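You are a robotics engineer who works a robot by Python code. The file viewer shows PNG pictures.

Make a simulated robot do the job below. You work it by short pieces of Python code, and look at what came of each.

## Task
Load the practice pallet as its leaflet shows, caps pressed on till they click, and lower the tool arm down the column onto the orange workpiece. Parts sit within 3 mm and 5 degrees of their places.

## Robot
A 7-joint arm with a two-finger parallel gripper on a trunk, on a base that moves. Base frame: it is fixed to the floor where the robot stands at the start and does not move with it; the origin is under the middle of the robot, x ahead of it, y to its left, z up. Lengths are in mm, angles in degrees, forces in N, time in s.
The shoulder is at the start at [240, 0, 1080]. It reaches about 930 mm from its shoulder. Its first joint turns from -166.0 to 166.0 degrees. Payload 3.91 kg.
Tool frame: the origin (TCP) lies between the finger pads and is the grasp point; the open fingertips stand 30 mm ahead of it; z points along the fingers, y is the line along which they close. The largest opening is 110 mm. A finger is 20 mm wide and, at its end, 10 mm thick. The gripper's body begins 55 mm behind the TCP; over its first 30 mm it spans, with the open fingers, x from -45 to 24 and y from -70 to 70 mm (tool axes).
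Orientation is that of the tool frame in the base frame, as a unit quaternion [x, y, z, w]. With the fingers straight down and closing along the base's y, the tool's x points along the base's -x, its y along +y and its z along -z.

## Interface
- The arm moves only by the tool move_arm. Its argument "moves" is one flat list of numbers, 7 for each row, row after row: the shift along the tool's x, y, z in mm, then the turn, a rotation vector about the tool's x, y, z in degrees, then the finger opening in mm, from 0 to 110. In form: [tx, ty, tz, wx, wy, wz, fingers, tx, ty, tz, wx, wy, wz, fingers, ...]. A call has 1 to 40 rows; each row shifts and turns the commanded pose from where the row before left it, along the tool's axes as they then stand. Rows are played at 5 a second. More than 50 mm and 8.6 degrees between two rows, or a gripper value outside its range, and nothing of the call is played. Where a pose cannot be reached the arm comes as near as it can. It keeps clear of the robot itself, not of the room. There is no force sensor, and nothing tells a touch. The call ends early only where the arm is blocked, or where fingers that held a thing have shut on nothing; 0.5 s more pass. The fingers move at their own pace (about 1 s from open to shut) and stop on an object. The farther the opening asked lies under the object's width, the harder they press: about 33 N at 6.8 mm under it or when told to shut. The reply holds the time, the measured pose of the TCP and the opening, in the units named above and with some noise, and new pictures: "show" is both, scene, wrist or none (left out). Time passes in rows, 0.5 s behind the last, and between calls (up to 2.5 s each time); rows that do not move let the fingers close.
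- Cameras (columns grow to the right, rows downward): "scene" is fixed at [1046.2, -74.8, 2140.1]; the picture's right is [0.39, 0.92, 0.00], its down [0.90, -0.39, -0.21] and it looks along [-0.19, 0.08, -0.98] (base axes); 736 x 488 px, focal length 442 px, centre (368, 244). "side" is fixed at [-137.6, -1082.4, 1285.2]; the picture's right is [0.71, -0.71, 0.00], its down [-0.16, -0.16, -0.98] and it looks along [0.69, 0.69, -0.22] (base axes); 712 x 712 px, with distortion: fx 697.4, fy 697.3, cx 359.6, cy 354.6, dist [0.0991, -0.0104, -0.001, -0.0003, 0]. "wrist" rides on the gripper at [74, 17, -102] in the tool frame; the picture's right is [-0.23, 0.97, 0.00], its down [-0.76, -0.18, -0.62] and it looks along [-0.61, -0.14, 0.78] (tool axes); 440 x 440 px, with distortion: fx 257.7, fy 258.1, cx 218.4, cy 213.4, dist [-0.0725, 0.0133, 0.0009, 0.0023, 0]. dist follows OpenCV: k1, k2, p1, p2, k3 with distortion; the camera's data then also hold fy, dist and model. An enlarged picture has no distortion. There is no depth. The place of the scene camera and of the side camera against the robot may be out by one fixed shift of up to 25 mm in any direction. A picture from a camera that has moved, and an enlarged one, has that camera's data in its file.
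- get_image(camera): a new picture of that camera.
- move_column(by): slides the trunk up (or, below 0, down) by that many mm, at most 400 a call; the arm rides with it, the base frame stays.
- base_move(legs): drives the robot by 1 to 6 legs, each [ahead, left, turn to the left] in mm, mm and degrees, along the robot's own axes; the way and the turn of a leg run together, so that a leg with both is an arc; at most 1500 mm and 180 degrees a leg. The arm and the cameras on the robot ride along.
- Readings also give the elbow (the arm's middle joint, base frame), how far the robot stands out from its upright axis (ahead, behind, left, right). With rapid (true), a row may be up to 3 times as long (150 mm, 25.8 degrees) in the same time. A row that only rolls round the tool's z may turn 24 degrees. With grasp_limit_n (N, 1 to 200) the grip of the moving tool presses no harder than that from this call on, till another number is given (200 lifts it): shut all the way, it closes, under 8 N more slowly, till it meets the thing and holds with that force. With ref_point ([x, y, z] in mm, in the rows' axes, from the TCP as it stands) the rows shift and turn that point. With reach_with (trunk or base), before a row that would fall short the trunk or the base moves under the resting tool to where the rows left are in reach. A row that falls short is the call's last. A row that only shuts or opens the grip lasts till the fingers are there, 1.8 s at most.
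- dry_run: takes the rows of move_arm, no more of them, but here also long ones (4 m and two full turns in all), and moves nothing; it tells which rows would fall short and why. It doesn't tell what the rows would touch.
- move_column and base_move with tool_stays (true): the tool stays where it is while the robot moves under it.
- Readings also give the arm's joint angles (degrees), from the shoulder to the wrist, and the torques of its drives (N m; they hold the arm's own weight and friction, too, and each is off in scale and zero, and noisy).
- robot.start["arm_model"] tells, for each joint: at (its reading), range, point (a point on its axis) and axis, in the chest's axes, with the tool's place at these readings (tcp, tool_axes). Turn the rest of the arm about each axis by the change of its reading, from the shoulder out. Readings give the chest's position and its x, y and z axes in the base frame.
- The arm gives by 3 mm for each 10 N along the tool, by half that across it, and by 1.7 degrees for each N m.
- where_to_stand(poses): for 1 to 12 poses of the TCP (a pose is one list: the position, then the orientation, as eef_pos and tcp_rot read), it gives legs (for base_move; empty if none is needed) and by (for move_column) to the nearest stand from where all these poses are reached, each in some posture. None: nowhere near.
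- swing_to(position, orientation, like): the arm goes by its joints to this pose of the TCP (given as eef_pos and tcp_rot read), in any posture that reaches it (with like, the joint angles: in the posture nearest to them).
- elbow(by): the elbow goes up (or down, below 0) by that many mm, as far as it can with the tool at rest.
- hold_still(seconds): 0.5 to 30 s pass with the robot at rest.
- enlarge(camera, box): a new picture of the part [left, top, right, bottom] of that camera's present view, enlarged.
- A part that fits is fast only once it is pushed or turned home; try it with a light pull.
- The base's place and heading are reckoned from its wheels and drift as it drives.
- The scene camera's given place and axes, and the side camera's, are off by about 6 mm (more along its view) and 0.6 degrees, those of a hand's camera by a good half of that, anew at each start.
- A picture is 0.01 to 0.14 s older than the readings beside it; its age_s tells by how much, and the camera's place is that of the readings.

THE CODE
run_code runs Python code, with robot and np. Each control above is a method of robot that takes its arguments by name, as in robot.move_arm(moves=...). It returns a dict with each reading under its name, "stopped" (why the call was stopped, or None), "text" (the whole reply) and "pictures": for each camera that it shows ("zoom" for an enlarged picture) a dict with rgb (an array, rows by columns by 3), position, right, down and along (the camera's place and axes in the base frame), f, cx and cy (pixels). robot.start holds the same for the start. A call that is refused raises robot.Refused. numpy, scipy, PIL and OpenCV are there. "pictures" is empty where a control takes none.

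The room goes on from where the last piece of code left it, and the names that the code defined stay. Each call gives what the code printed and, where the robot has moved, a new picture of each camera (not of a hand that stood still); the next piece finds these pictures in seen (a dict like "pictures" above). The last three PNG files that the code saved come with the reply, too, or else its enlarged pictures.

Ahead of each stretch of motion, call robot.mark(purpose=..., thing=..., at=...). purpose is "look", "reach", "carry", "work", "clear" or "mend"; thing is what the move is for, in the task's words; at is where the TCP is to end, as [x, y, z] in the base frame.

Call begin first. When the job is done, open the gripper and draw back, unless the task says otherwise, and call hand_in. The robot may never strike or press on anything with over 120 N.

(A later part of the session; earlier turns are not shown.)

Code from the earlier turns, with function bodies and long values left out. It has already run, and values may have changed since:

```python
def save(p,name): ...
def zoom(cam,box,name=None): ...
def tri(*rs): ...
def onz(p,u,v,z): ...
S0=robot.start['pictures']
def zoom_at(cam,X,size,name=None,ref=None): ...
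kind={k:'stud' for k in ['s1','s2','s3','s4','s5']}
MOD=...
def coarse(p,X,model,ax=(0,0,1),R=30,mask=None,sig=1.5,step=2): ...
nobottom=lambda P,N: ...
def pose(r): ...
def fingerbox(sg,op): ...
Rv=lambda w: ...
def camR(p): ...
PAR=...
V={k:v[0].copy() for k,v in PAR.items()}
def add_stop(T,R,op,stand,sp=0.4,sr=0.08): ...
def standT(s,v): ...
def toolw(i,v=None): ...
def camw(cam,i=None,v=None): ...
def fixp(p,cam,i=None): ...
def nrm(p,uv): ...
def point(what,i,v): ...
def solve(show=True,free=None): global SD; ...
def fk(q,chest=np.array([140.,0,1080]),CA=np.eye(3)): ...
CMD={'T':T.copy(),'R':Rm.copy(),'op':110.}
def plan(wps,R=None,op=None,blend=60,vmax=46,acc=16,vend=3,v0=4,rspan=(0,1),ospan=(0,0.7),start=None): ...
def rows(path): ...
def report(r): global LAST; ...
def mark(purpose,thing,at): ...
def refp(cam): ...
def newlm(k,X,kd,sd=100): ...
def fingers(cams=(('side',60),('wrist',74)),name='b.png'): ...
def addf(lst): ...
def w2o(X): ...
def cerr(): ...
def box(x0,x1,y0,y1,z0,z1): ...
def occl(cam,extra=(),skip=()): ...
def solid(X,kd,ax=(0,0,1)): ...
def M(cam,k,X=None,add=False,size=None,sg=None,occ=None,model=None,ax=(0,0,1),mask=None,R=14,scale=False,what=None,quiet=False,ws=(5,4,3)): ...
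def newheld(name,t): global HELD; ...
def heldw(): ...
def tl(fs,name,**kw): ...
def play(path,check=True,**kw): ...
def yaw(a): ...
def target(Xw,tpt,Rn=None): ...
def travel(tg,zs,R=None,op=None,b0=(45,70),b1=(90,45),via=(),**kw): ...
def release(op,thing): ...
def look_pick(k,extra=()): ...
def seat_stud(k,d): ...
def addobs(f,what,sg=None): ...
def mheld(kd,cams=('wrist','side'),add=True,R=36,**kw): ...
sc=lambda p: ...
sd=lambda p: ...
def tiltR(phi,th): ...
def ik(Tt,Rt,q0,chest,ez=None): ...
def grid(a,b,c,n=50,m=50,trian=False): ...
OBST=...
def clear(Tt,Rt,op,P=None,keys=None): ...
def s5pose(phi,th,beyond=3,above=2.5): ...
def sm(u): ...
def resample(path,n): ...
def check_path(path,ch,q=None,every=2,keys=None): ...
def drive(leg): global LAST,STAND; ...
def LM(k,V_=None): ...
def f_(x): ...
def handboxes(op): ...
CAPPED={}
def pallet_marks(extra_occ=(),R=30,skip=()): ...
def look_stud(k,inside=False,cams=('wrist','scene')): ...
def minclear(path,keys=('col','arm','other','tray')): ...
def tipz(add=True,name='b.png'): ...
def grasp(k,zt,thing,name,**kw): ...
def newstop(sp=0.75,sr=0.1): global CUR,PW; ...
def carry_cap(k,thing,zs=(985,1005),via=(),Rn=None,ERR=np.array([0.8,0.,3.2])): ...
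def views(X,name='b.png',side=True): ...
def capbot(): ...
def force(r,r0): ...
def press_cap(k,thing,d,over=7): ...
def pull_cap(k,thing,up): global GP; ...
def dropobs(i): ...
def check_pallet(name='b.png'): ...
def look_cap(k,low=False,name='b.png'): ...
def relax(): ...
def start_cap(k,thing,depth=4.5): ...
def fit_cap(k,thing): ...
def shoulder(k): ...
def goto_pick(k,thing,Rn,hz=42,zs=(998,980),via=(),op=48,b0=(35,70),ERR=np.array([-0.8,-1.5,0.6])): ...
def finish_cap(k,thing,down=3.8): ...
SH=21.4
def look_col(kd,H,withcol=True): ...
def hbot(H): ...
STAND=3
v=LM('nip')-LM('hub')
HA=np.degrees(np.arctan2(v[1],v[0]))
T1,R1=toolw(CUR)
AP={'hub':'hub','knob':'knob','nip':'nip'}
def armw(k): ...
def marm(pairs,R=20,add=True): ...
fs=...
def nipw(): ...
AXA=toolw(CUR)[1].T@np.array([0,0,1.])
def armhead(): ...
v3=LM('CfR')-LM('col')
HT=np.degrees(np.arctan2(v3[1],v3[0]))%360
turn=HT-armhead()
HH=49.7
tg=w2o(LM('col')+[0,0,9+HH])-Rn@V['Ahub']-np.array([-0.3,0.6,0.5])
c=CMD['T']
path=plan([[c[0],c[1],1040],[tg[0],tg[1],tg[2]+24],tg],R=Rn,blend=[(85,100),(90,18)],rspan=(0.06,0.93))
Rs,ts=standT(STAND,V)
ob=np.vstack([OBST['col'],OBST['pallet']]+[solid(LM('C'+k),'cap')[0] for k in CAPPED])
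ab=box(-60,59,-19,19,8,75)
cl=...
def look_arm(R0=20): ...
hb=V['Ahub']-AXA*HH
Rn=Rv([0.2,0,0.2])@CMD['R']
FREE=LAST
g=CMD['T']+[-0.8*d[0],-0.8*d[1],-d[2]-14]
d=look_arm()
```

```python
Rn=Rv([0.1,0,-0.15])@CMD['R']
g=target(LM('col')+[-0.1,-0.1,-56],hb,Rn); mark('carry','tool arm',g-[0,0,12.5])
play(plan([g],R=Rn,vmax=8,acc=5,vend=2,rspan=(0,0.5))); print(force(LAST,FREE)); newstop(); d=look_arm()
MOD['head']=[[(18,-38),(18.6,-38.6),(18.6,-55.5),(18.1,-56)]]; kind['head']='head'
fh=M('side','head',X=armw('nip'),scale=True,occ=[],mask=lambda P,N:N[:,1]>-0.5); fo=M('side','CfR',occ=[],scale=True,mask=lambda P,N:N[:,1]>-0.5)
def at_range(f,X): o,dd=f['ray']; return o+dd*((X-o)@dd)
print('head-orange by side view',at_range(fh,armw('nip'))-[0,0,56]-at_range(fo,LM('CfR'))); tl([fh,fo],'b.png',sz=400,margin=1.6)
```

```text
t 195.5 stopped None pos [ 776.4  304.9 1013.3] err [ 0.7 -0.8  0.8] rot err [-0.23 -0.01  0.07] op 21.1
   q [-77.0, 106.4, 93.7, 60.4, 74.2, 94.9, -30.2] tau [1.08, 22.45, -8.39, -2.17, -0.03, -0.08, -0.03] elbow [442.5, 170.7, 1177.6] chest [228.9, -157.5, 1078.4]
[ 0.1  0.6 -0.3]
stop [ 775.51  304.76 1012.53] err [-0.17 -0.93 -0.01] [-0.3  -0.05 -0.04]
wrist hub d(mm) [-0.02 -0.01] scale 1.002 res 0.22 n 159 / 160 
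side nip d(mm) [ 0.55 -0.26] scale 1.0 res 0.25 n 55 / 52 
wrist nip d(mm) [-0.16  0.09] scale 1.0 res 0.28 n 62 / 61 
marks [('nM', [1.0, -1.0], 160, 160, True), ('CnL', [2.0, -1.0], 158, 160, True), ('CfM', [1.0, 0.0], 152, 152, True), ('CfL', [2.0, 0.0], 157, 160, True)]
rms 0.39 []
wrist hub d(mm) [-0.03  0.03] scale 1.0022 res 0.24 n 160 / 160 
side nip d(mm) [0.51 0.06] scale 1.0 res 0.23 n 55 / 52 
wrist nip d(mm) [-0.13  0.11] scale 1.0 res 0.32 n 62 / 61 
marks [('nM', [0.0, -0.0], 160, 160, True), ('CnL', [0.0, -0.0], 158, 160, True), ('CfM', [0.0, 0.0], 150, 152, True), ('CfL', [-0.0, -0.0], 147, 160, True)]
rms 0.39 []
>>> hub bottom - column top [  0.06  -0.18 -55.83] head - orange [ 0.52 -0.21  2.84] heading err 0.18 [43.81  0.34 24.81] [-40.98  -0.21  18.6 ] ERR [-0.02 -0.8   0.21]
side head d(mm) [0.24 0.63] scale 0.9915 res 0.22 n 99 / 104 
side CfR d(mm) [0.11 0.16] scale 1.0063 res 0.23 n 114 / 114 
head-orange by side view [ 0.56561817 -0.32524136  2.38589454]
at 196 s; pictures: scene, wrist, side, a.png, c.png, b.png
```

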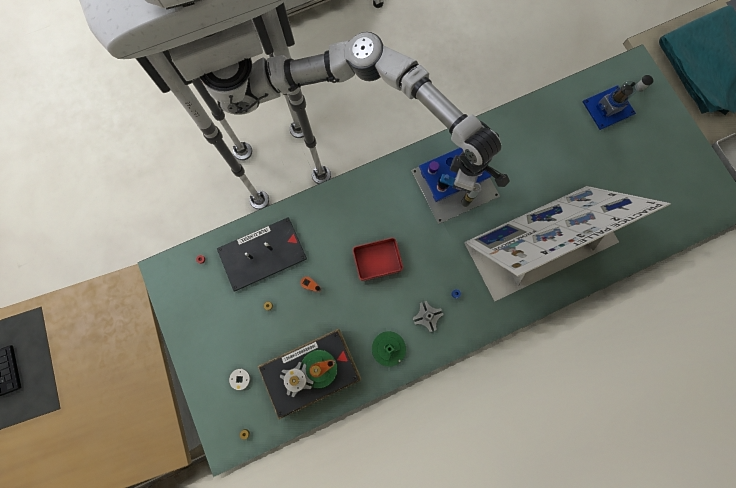

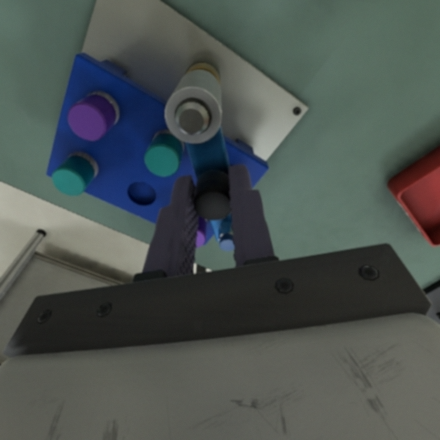

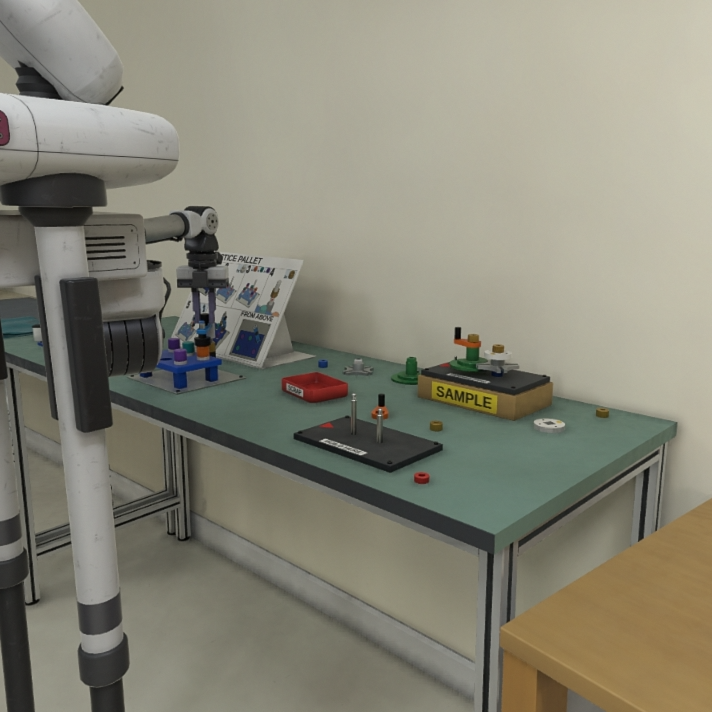

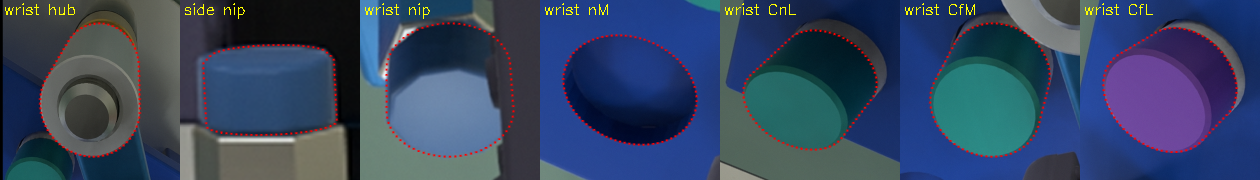

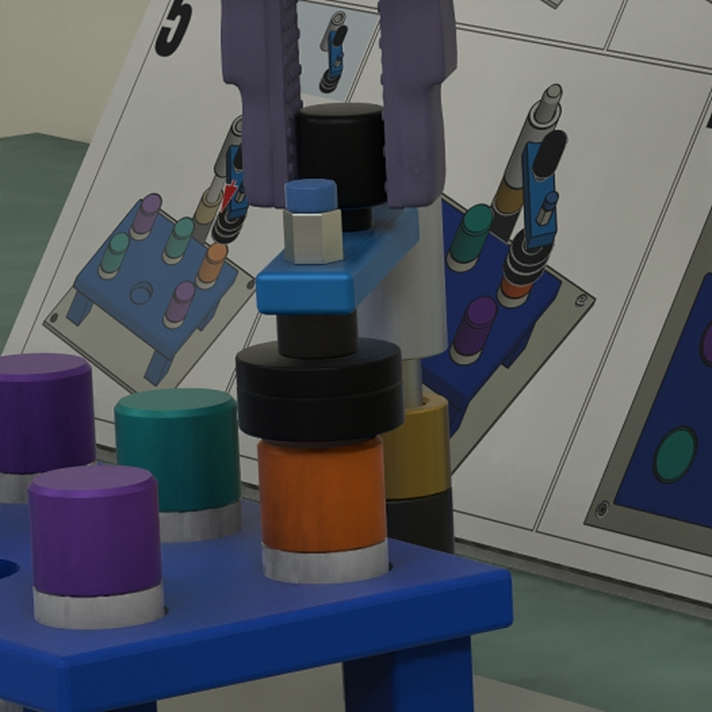

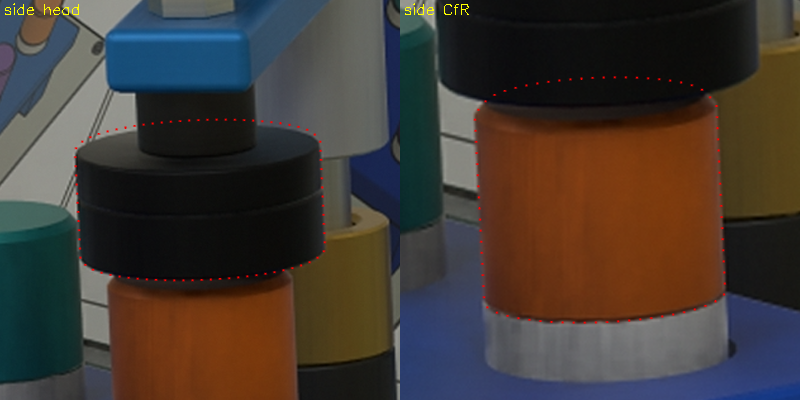

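```python
FREE=LAST; Rn=Rv([0,0,-0.12])@CMD['R']
g=target(LM('col')+[0,-0.1,-(89.9-SH)-0.9],hb,Rn); mark('carry','tool arm',g)
play(plan([g],R=Rn,vmax=3,rspan=(0,0.3))); print(force(LAST,FREE)); newstop(); d=look_arm()
```

```text
t 196.8 stopped None pos [776.1 305.  999.8] err [ 0.6 -0.9  0.8] rot err [-0.23 -0.01  0.19] op 21.1
   q [-77.4, 105.5, 94.2, 61.3, 74.6, 93.9, -30.6] tau [1.0, 20.44, -7.35, -2.05, 0.06, -0.14, -0.02] elbow [439.1, 175.9, 1169.1] chest [228.8, -157.7, 1078.4]
[-0.2 -0.5  3.5]
stop [ 775.11  305.44 1000.22] err [-0.4  -0.42  1.27] [-0.28 -0.13  0.14]
wrist hub d(mm) [ 0.03 -0.03] scale 1.0031 res 0.25 n 142 / 160 
side nip d(mm) [1.19 0.13] scale 1.0 res 0.2 n 58 / 52 
wrist nip d(mm) [-0.13  0.1 ] scale 1.0 res 0.32 n 61 / 61 
marks [('CnR', [-4.0, 0.0], 38, 37, True), ('nM', [-3.0, 0.0], 160, 160, True), ('CnL', [-3.0, 1.0], 158, 160, True), ('CfM', [-4.0, 1.0], 155, 153, True), ('CfL', [-5.0, 0.0], 127, 160, True)]
rms 0.39 []
wrist hub d(mm) [-0.    0.01] scale 1.003 res 0.23 n 143 / 160 
side nip d(mm) [0.53 0.07] scale 1.0 res 0.19 n 55 / 53 
wrist nip d(mm) [-0.18  0.13] scale 1.0 res 0.36 n 61 / 61 
marks [('CnR', [-1.0, -0.0], 38, 37, True), ('nM', [-0.0, -0.0], 160, 160, True), ('CnL', [-0.0, -0.0], 156, 160, True), ('CfM', [-0.0, 1.0], 155, 155, True), ('CfL', [-0.0, -0.0], 139, 160, True)]
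rms 0.39 []
>>> hub bottom - column top [  0.09  -0.12 -68.4 ] head - orange [ 0.53 -0.18 -9.82] heading err 0.23 [43.83  0.36 24.8 ] [-40.94  -0.16  18.59] ERR [ 0.05 -0.91  1.18]
at 197 s; pictures: scene, wrist, side, a.png, c.png
```

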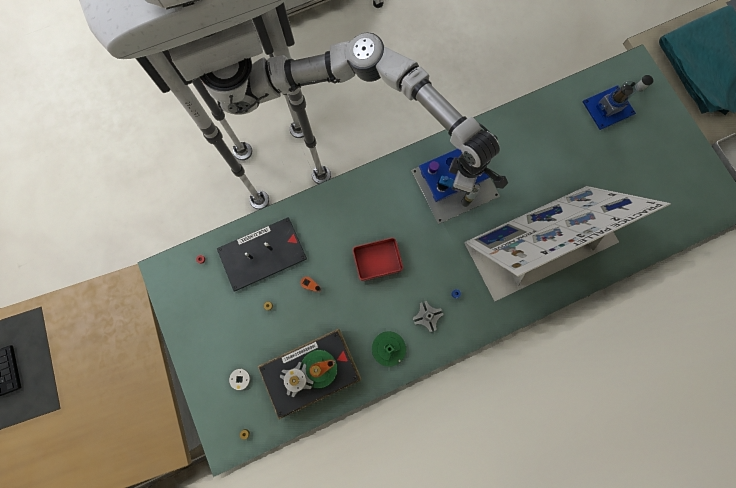

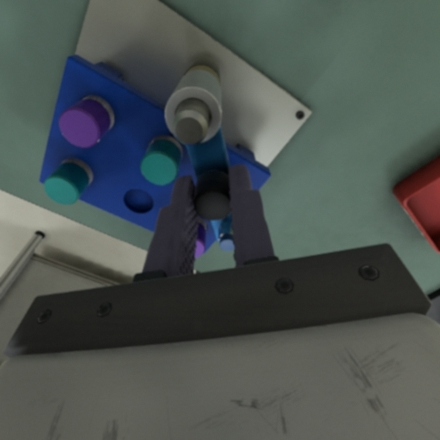

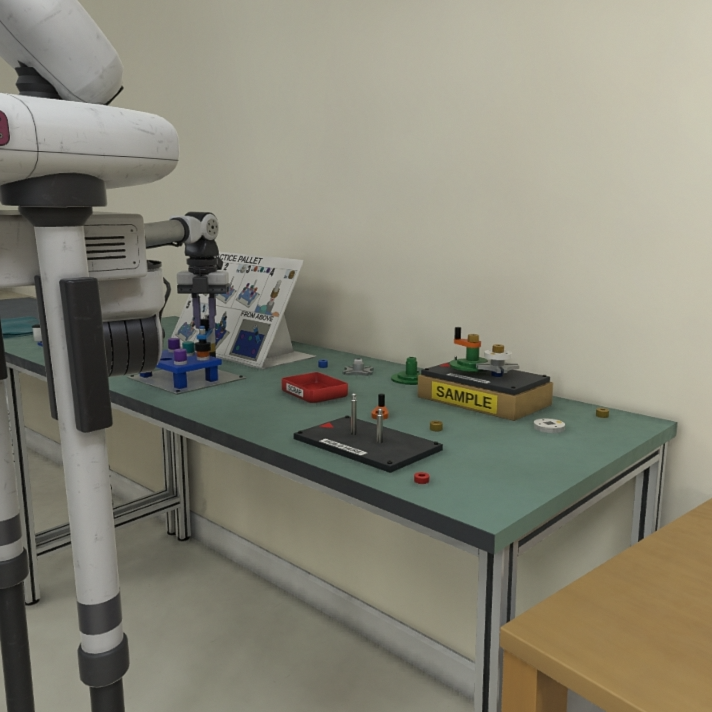

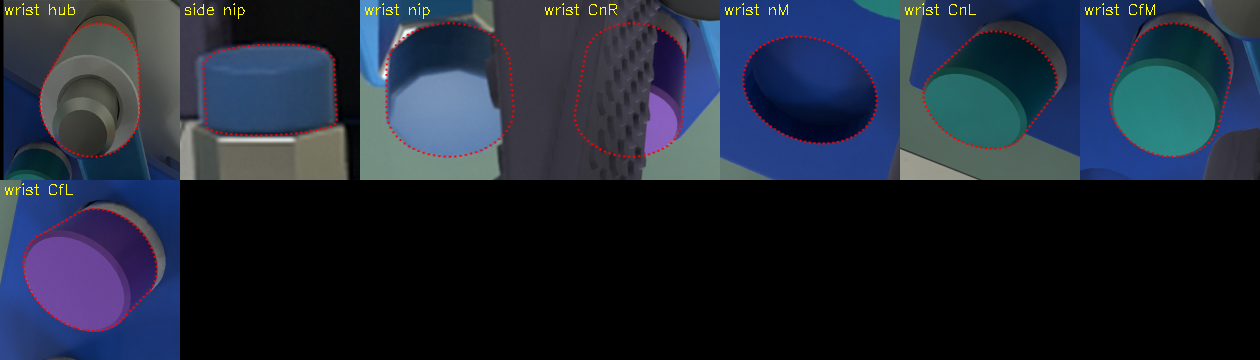

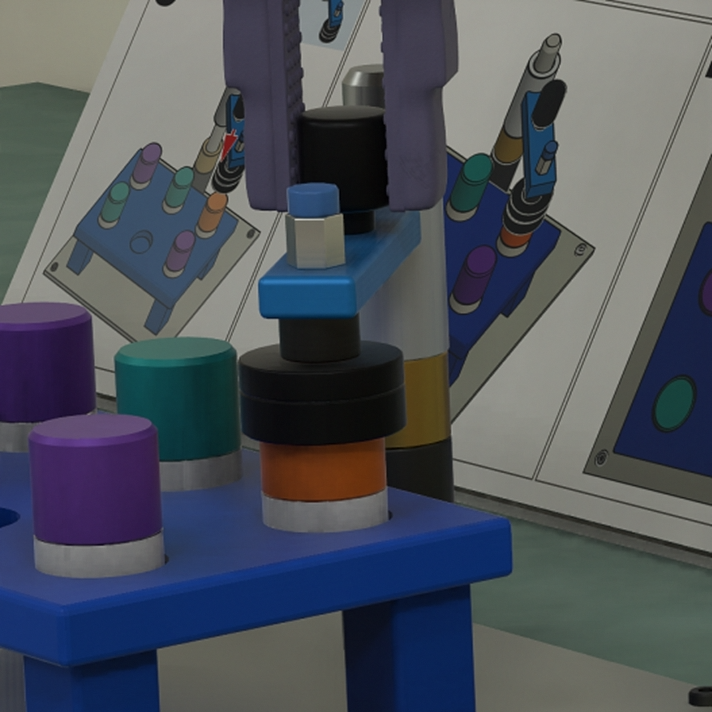

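```python
FH=armw('hub');FK=armw('knob');FN=armw('nip')
release(60,'tool arm')
c=CMD['T']; out=np.array([700,150,1110.]); mark('clear','tool arm',out)
play(plan([c+[0,0,100],out],blend=[(55,80)])); newstop()
fs=[M('scene','C'+k,occ=[]) for k in ('nL','nR','fL','fM')]+[M('scene','hub',X=FH,occ=[]),M('scene','knob',X=FK,occ=[]),M('side','head',X=FN,occ=[],mask=lambda P,N:N[:,1]>-0.5)]
for k,f in zip(('nL','nR','fL','fM'),fs): print(k,(onz(f['p'],*f['uv'],935.3)-LM(k)).round(2))
zoom('scene',[395,130,530,230],'a.png'); zoom('side',[150,290,270,410],'b.png')
save(np.vstack([S0['scene']['rgb'],robot.get_image(camera='scene')['pictures']['scene']['rgb']]),'c.png')
```

```text
t 197.8 stopped None pos [775.8 304.6 998.6] err [ 0.3 -1.3 -0.4] rot err [-0.23 -0.01  0.19] op 60.0
   q [-77.4, 105.4, 94.2, 61.5, 74.7, 93.7, -30.7] tau [0.74, 22.46, -8.23, -1.88, 0.01, -0.07, -0.07] elbow [443.5, 173.5, 1170.8] chest [228.9, -157.6, 1078.3]
t 200.0 stopped None pos [ 700.3  149.9 1112.3] err [ 0.3 -0.1  2.3] rot err [-0.18 -0.12  0.19] op 60.0
   q [-92.2, 111.9, 73.5, 95.4, 66.3, 103.2, -56.0] tau [1.13, 15.99, -8.8, -3.15, -0.05, 0.02, -0.03] elbow [351.6, 176.2, 1220.8] chest [229.0, -158.0, 1078.0]
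stop [ 699.26  149.17 1111.99] err [-0.74 -0.83  1.99] [-0.18 -0.04  0.23]
scene CnL d(mm) [ 0.05 -0.08] scale 1.0 res 0.21 n 160 / 160 
scene CnR d(mm) [-1.55  3.89] scale 1.0 res 0.42 n 100 / 160 
scene CfL d(mm) [-0.01  0.01] scale 1.0 res 0.3 n 156 / 160 
scene CfM d(mm) [-0.  0.] scale 1.0 res 0.2 n 117 / 160 
scene hub d(mm) [0.37 0.1 ] scale 1.0 res 0.23 n 134 / 160 
scene knob d(mm) [0.67 0.4 ] scale 1.0 res 0.22 n 157 / 160 
side head d(mm) [0.06 0.15] scale 1.0 res 0.22 n 93 / 104 
nL [ 0.42 -0.22 31.01]
nR [ 2.82 -2.64 31.01]
fL [-0.   -0.59 31.01]
fM [ 0.41 -0.46 31.01]
at 200 s; pictures: scene, wrist, side, a.png, b.png, c.png
```

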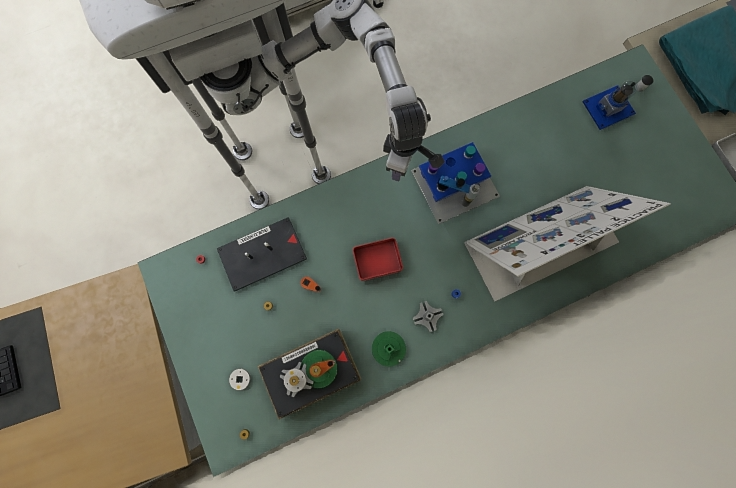

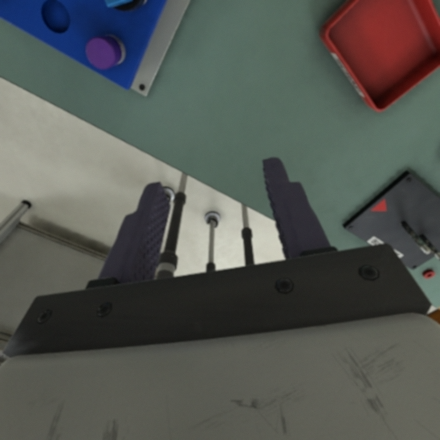

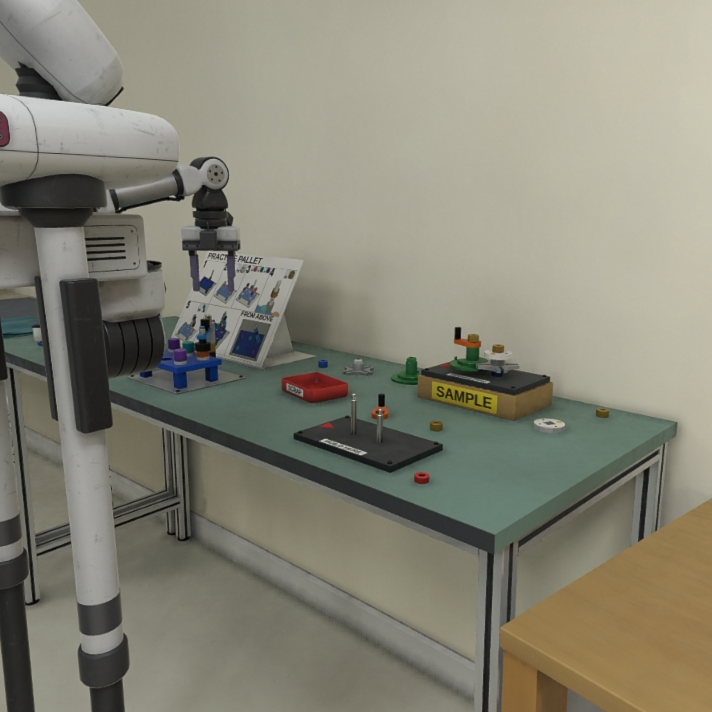

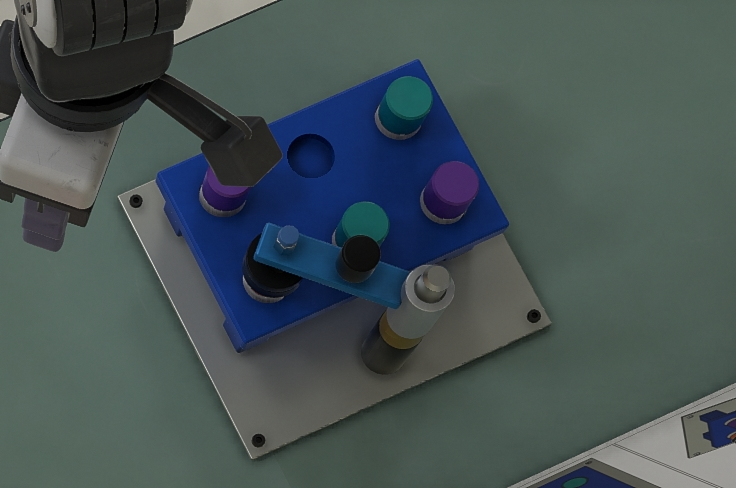

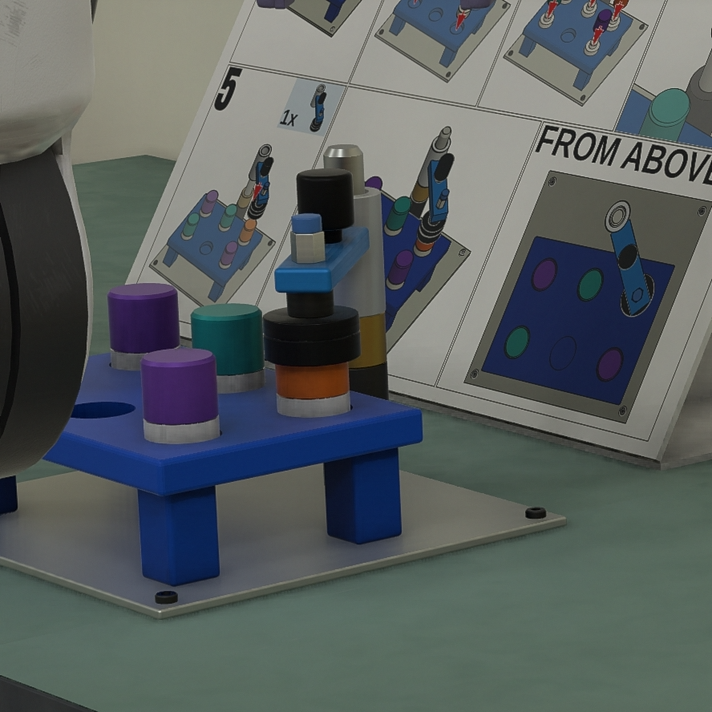

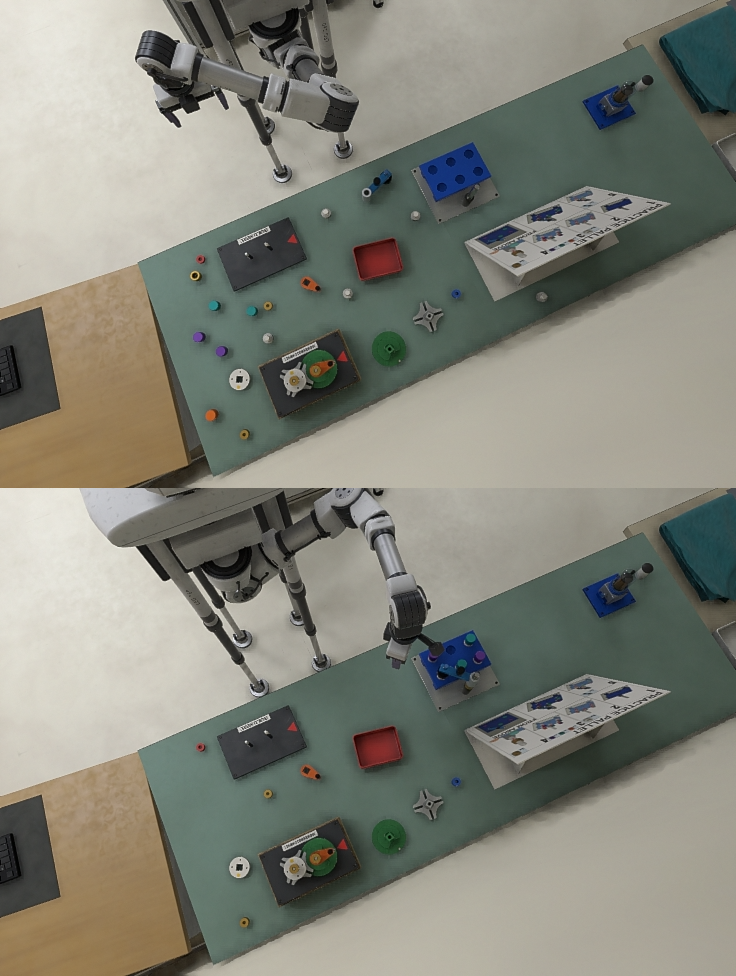

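```python
fs=[M('side','CnR',occ=[]),M('wrist','CnR'),M('wrist','nM',add=True)]
solve(show=False,free=['st%d'%CUR]); fs[1]=M('wrist','CnR')
X,e=tri(fs[0]['ray'],fs[1]['ray']); print((X-LM('nR')).round(2),e); tl(fs,'a.png')
```

```text
side CnR d(mm) [ 0.03 -0.25] scale 1.0 res 0.48 n 114 / 160 
wrist CnR d(mm) [0.   1.52] scale 1.0 res 0.54 n 153 / 160 
wrist nM d(mm) [0.25 1.83] scale 1.0 res 0.22 n 160 / 146 
rms 0.38 []
wrist CnR d(mm) [-0.    0.33] scale 1.0 res 0.62 n 123 / 160 BAD
[-0.37  0.3  31.21] [0.03660184259606062, 0.0366018425959273]
at 200 s; pictures: a.png
```

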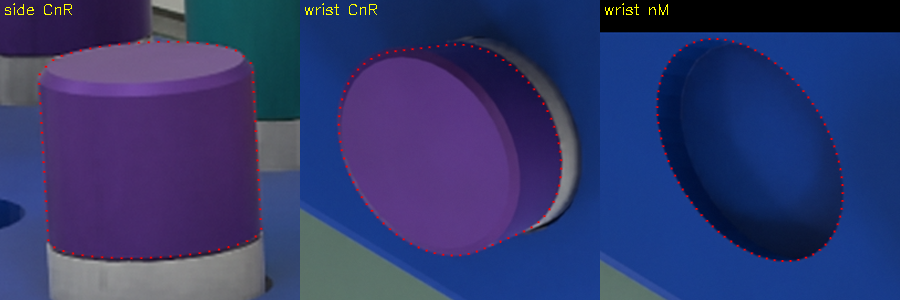

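Request:
hand_in()

```text
Handed in.
```

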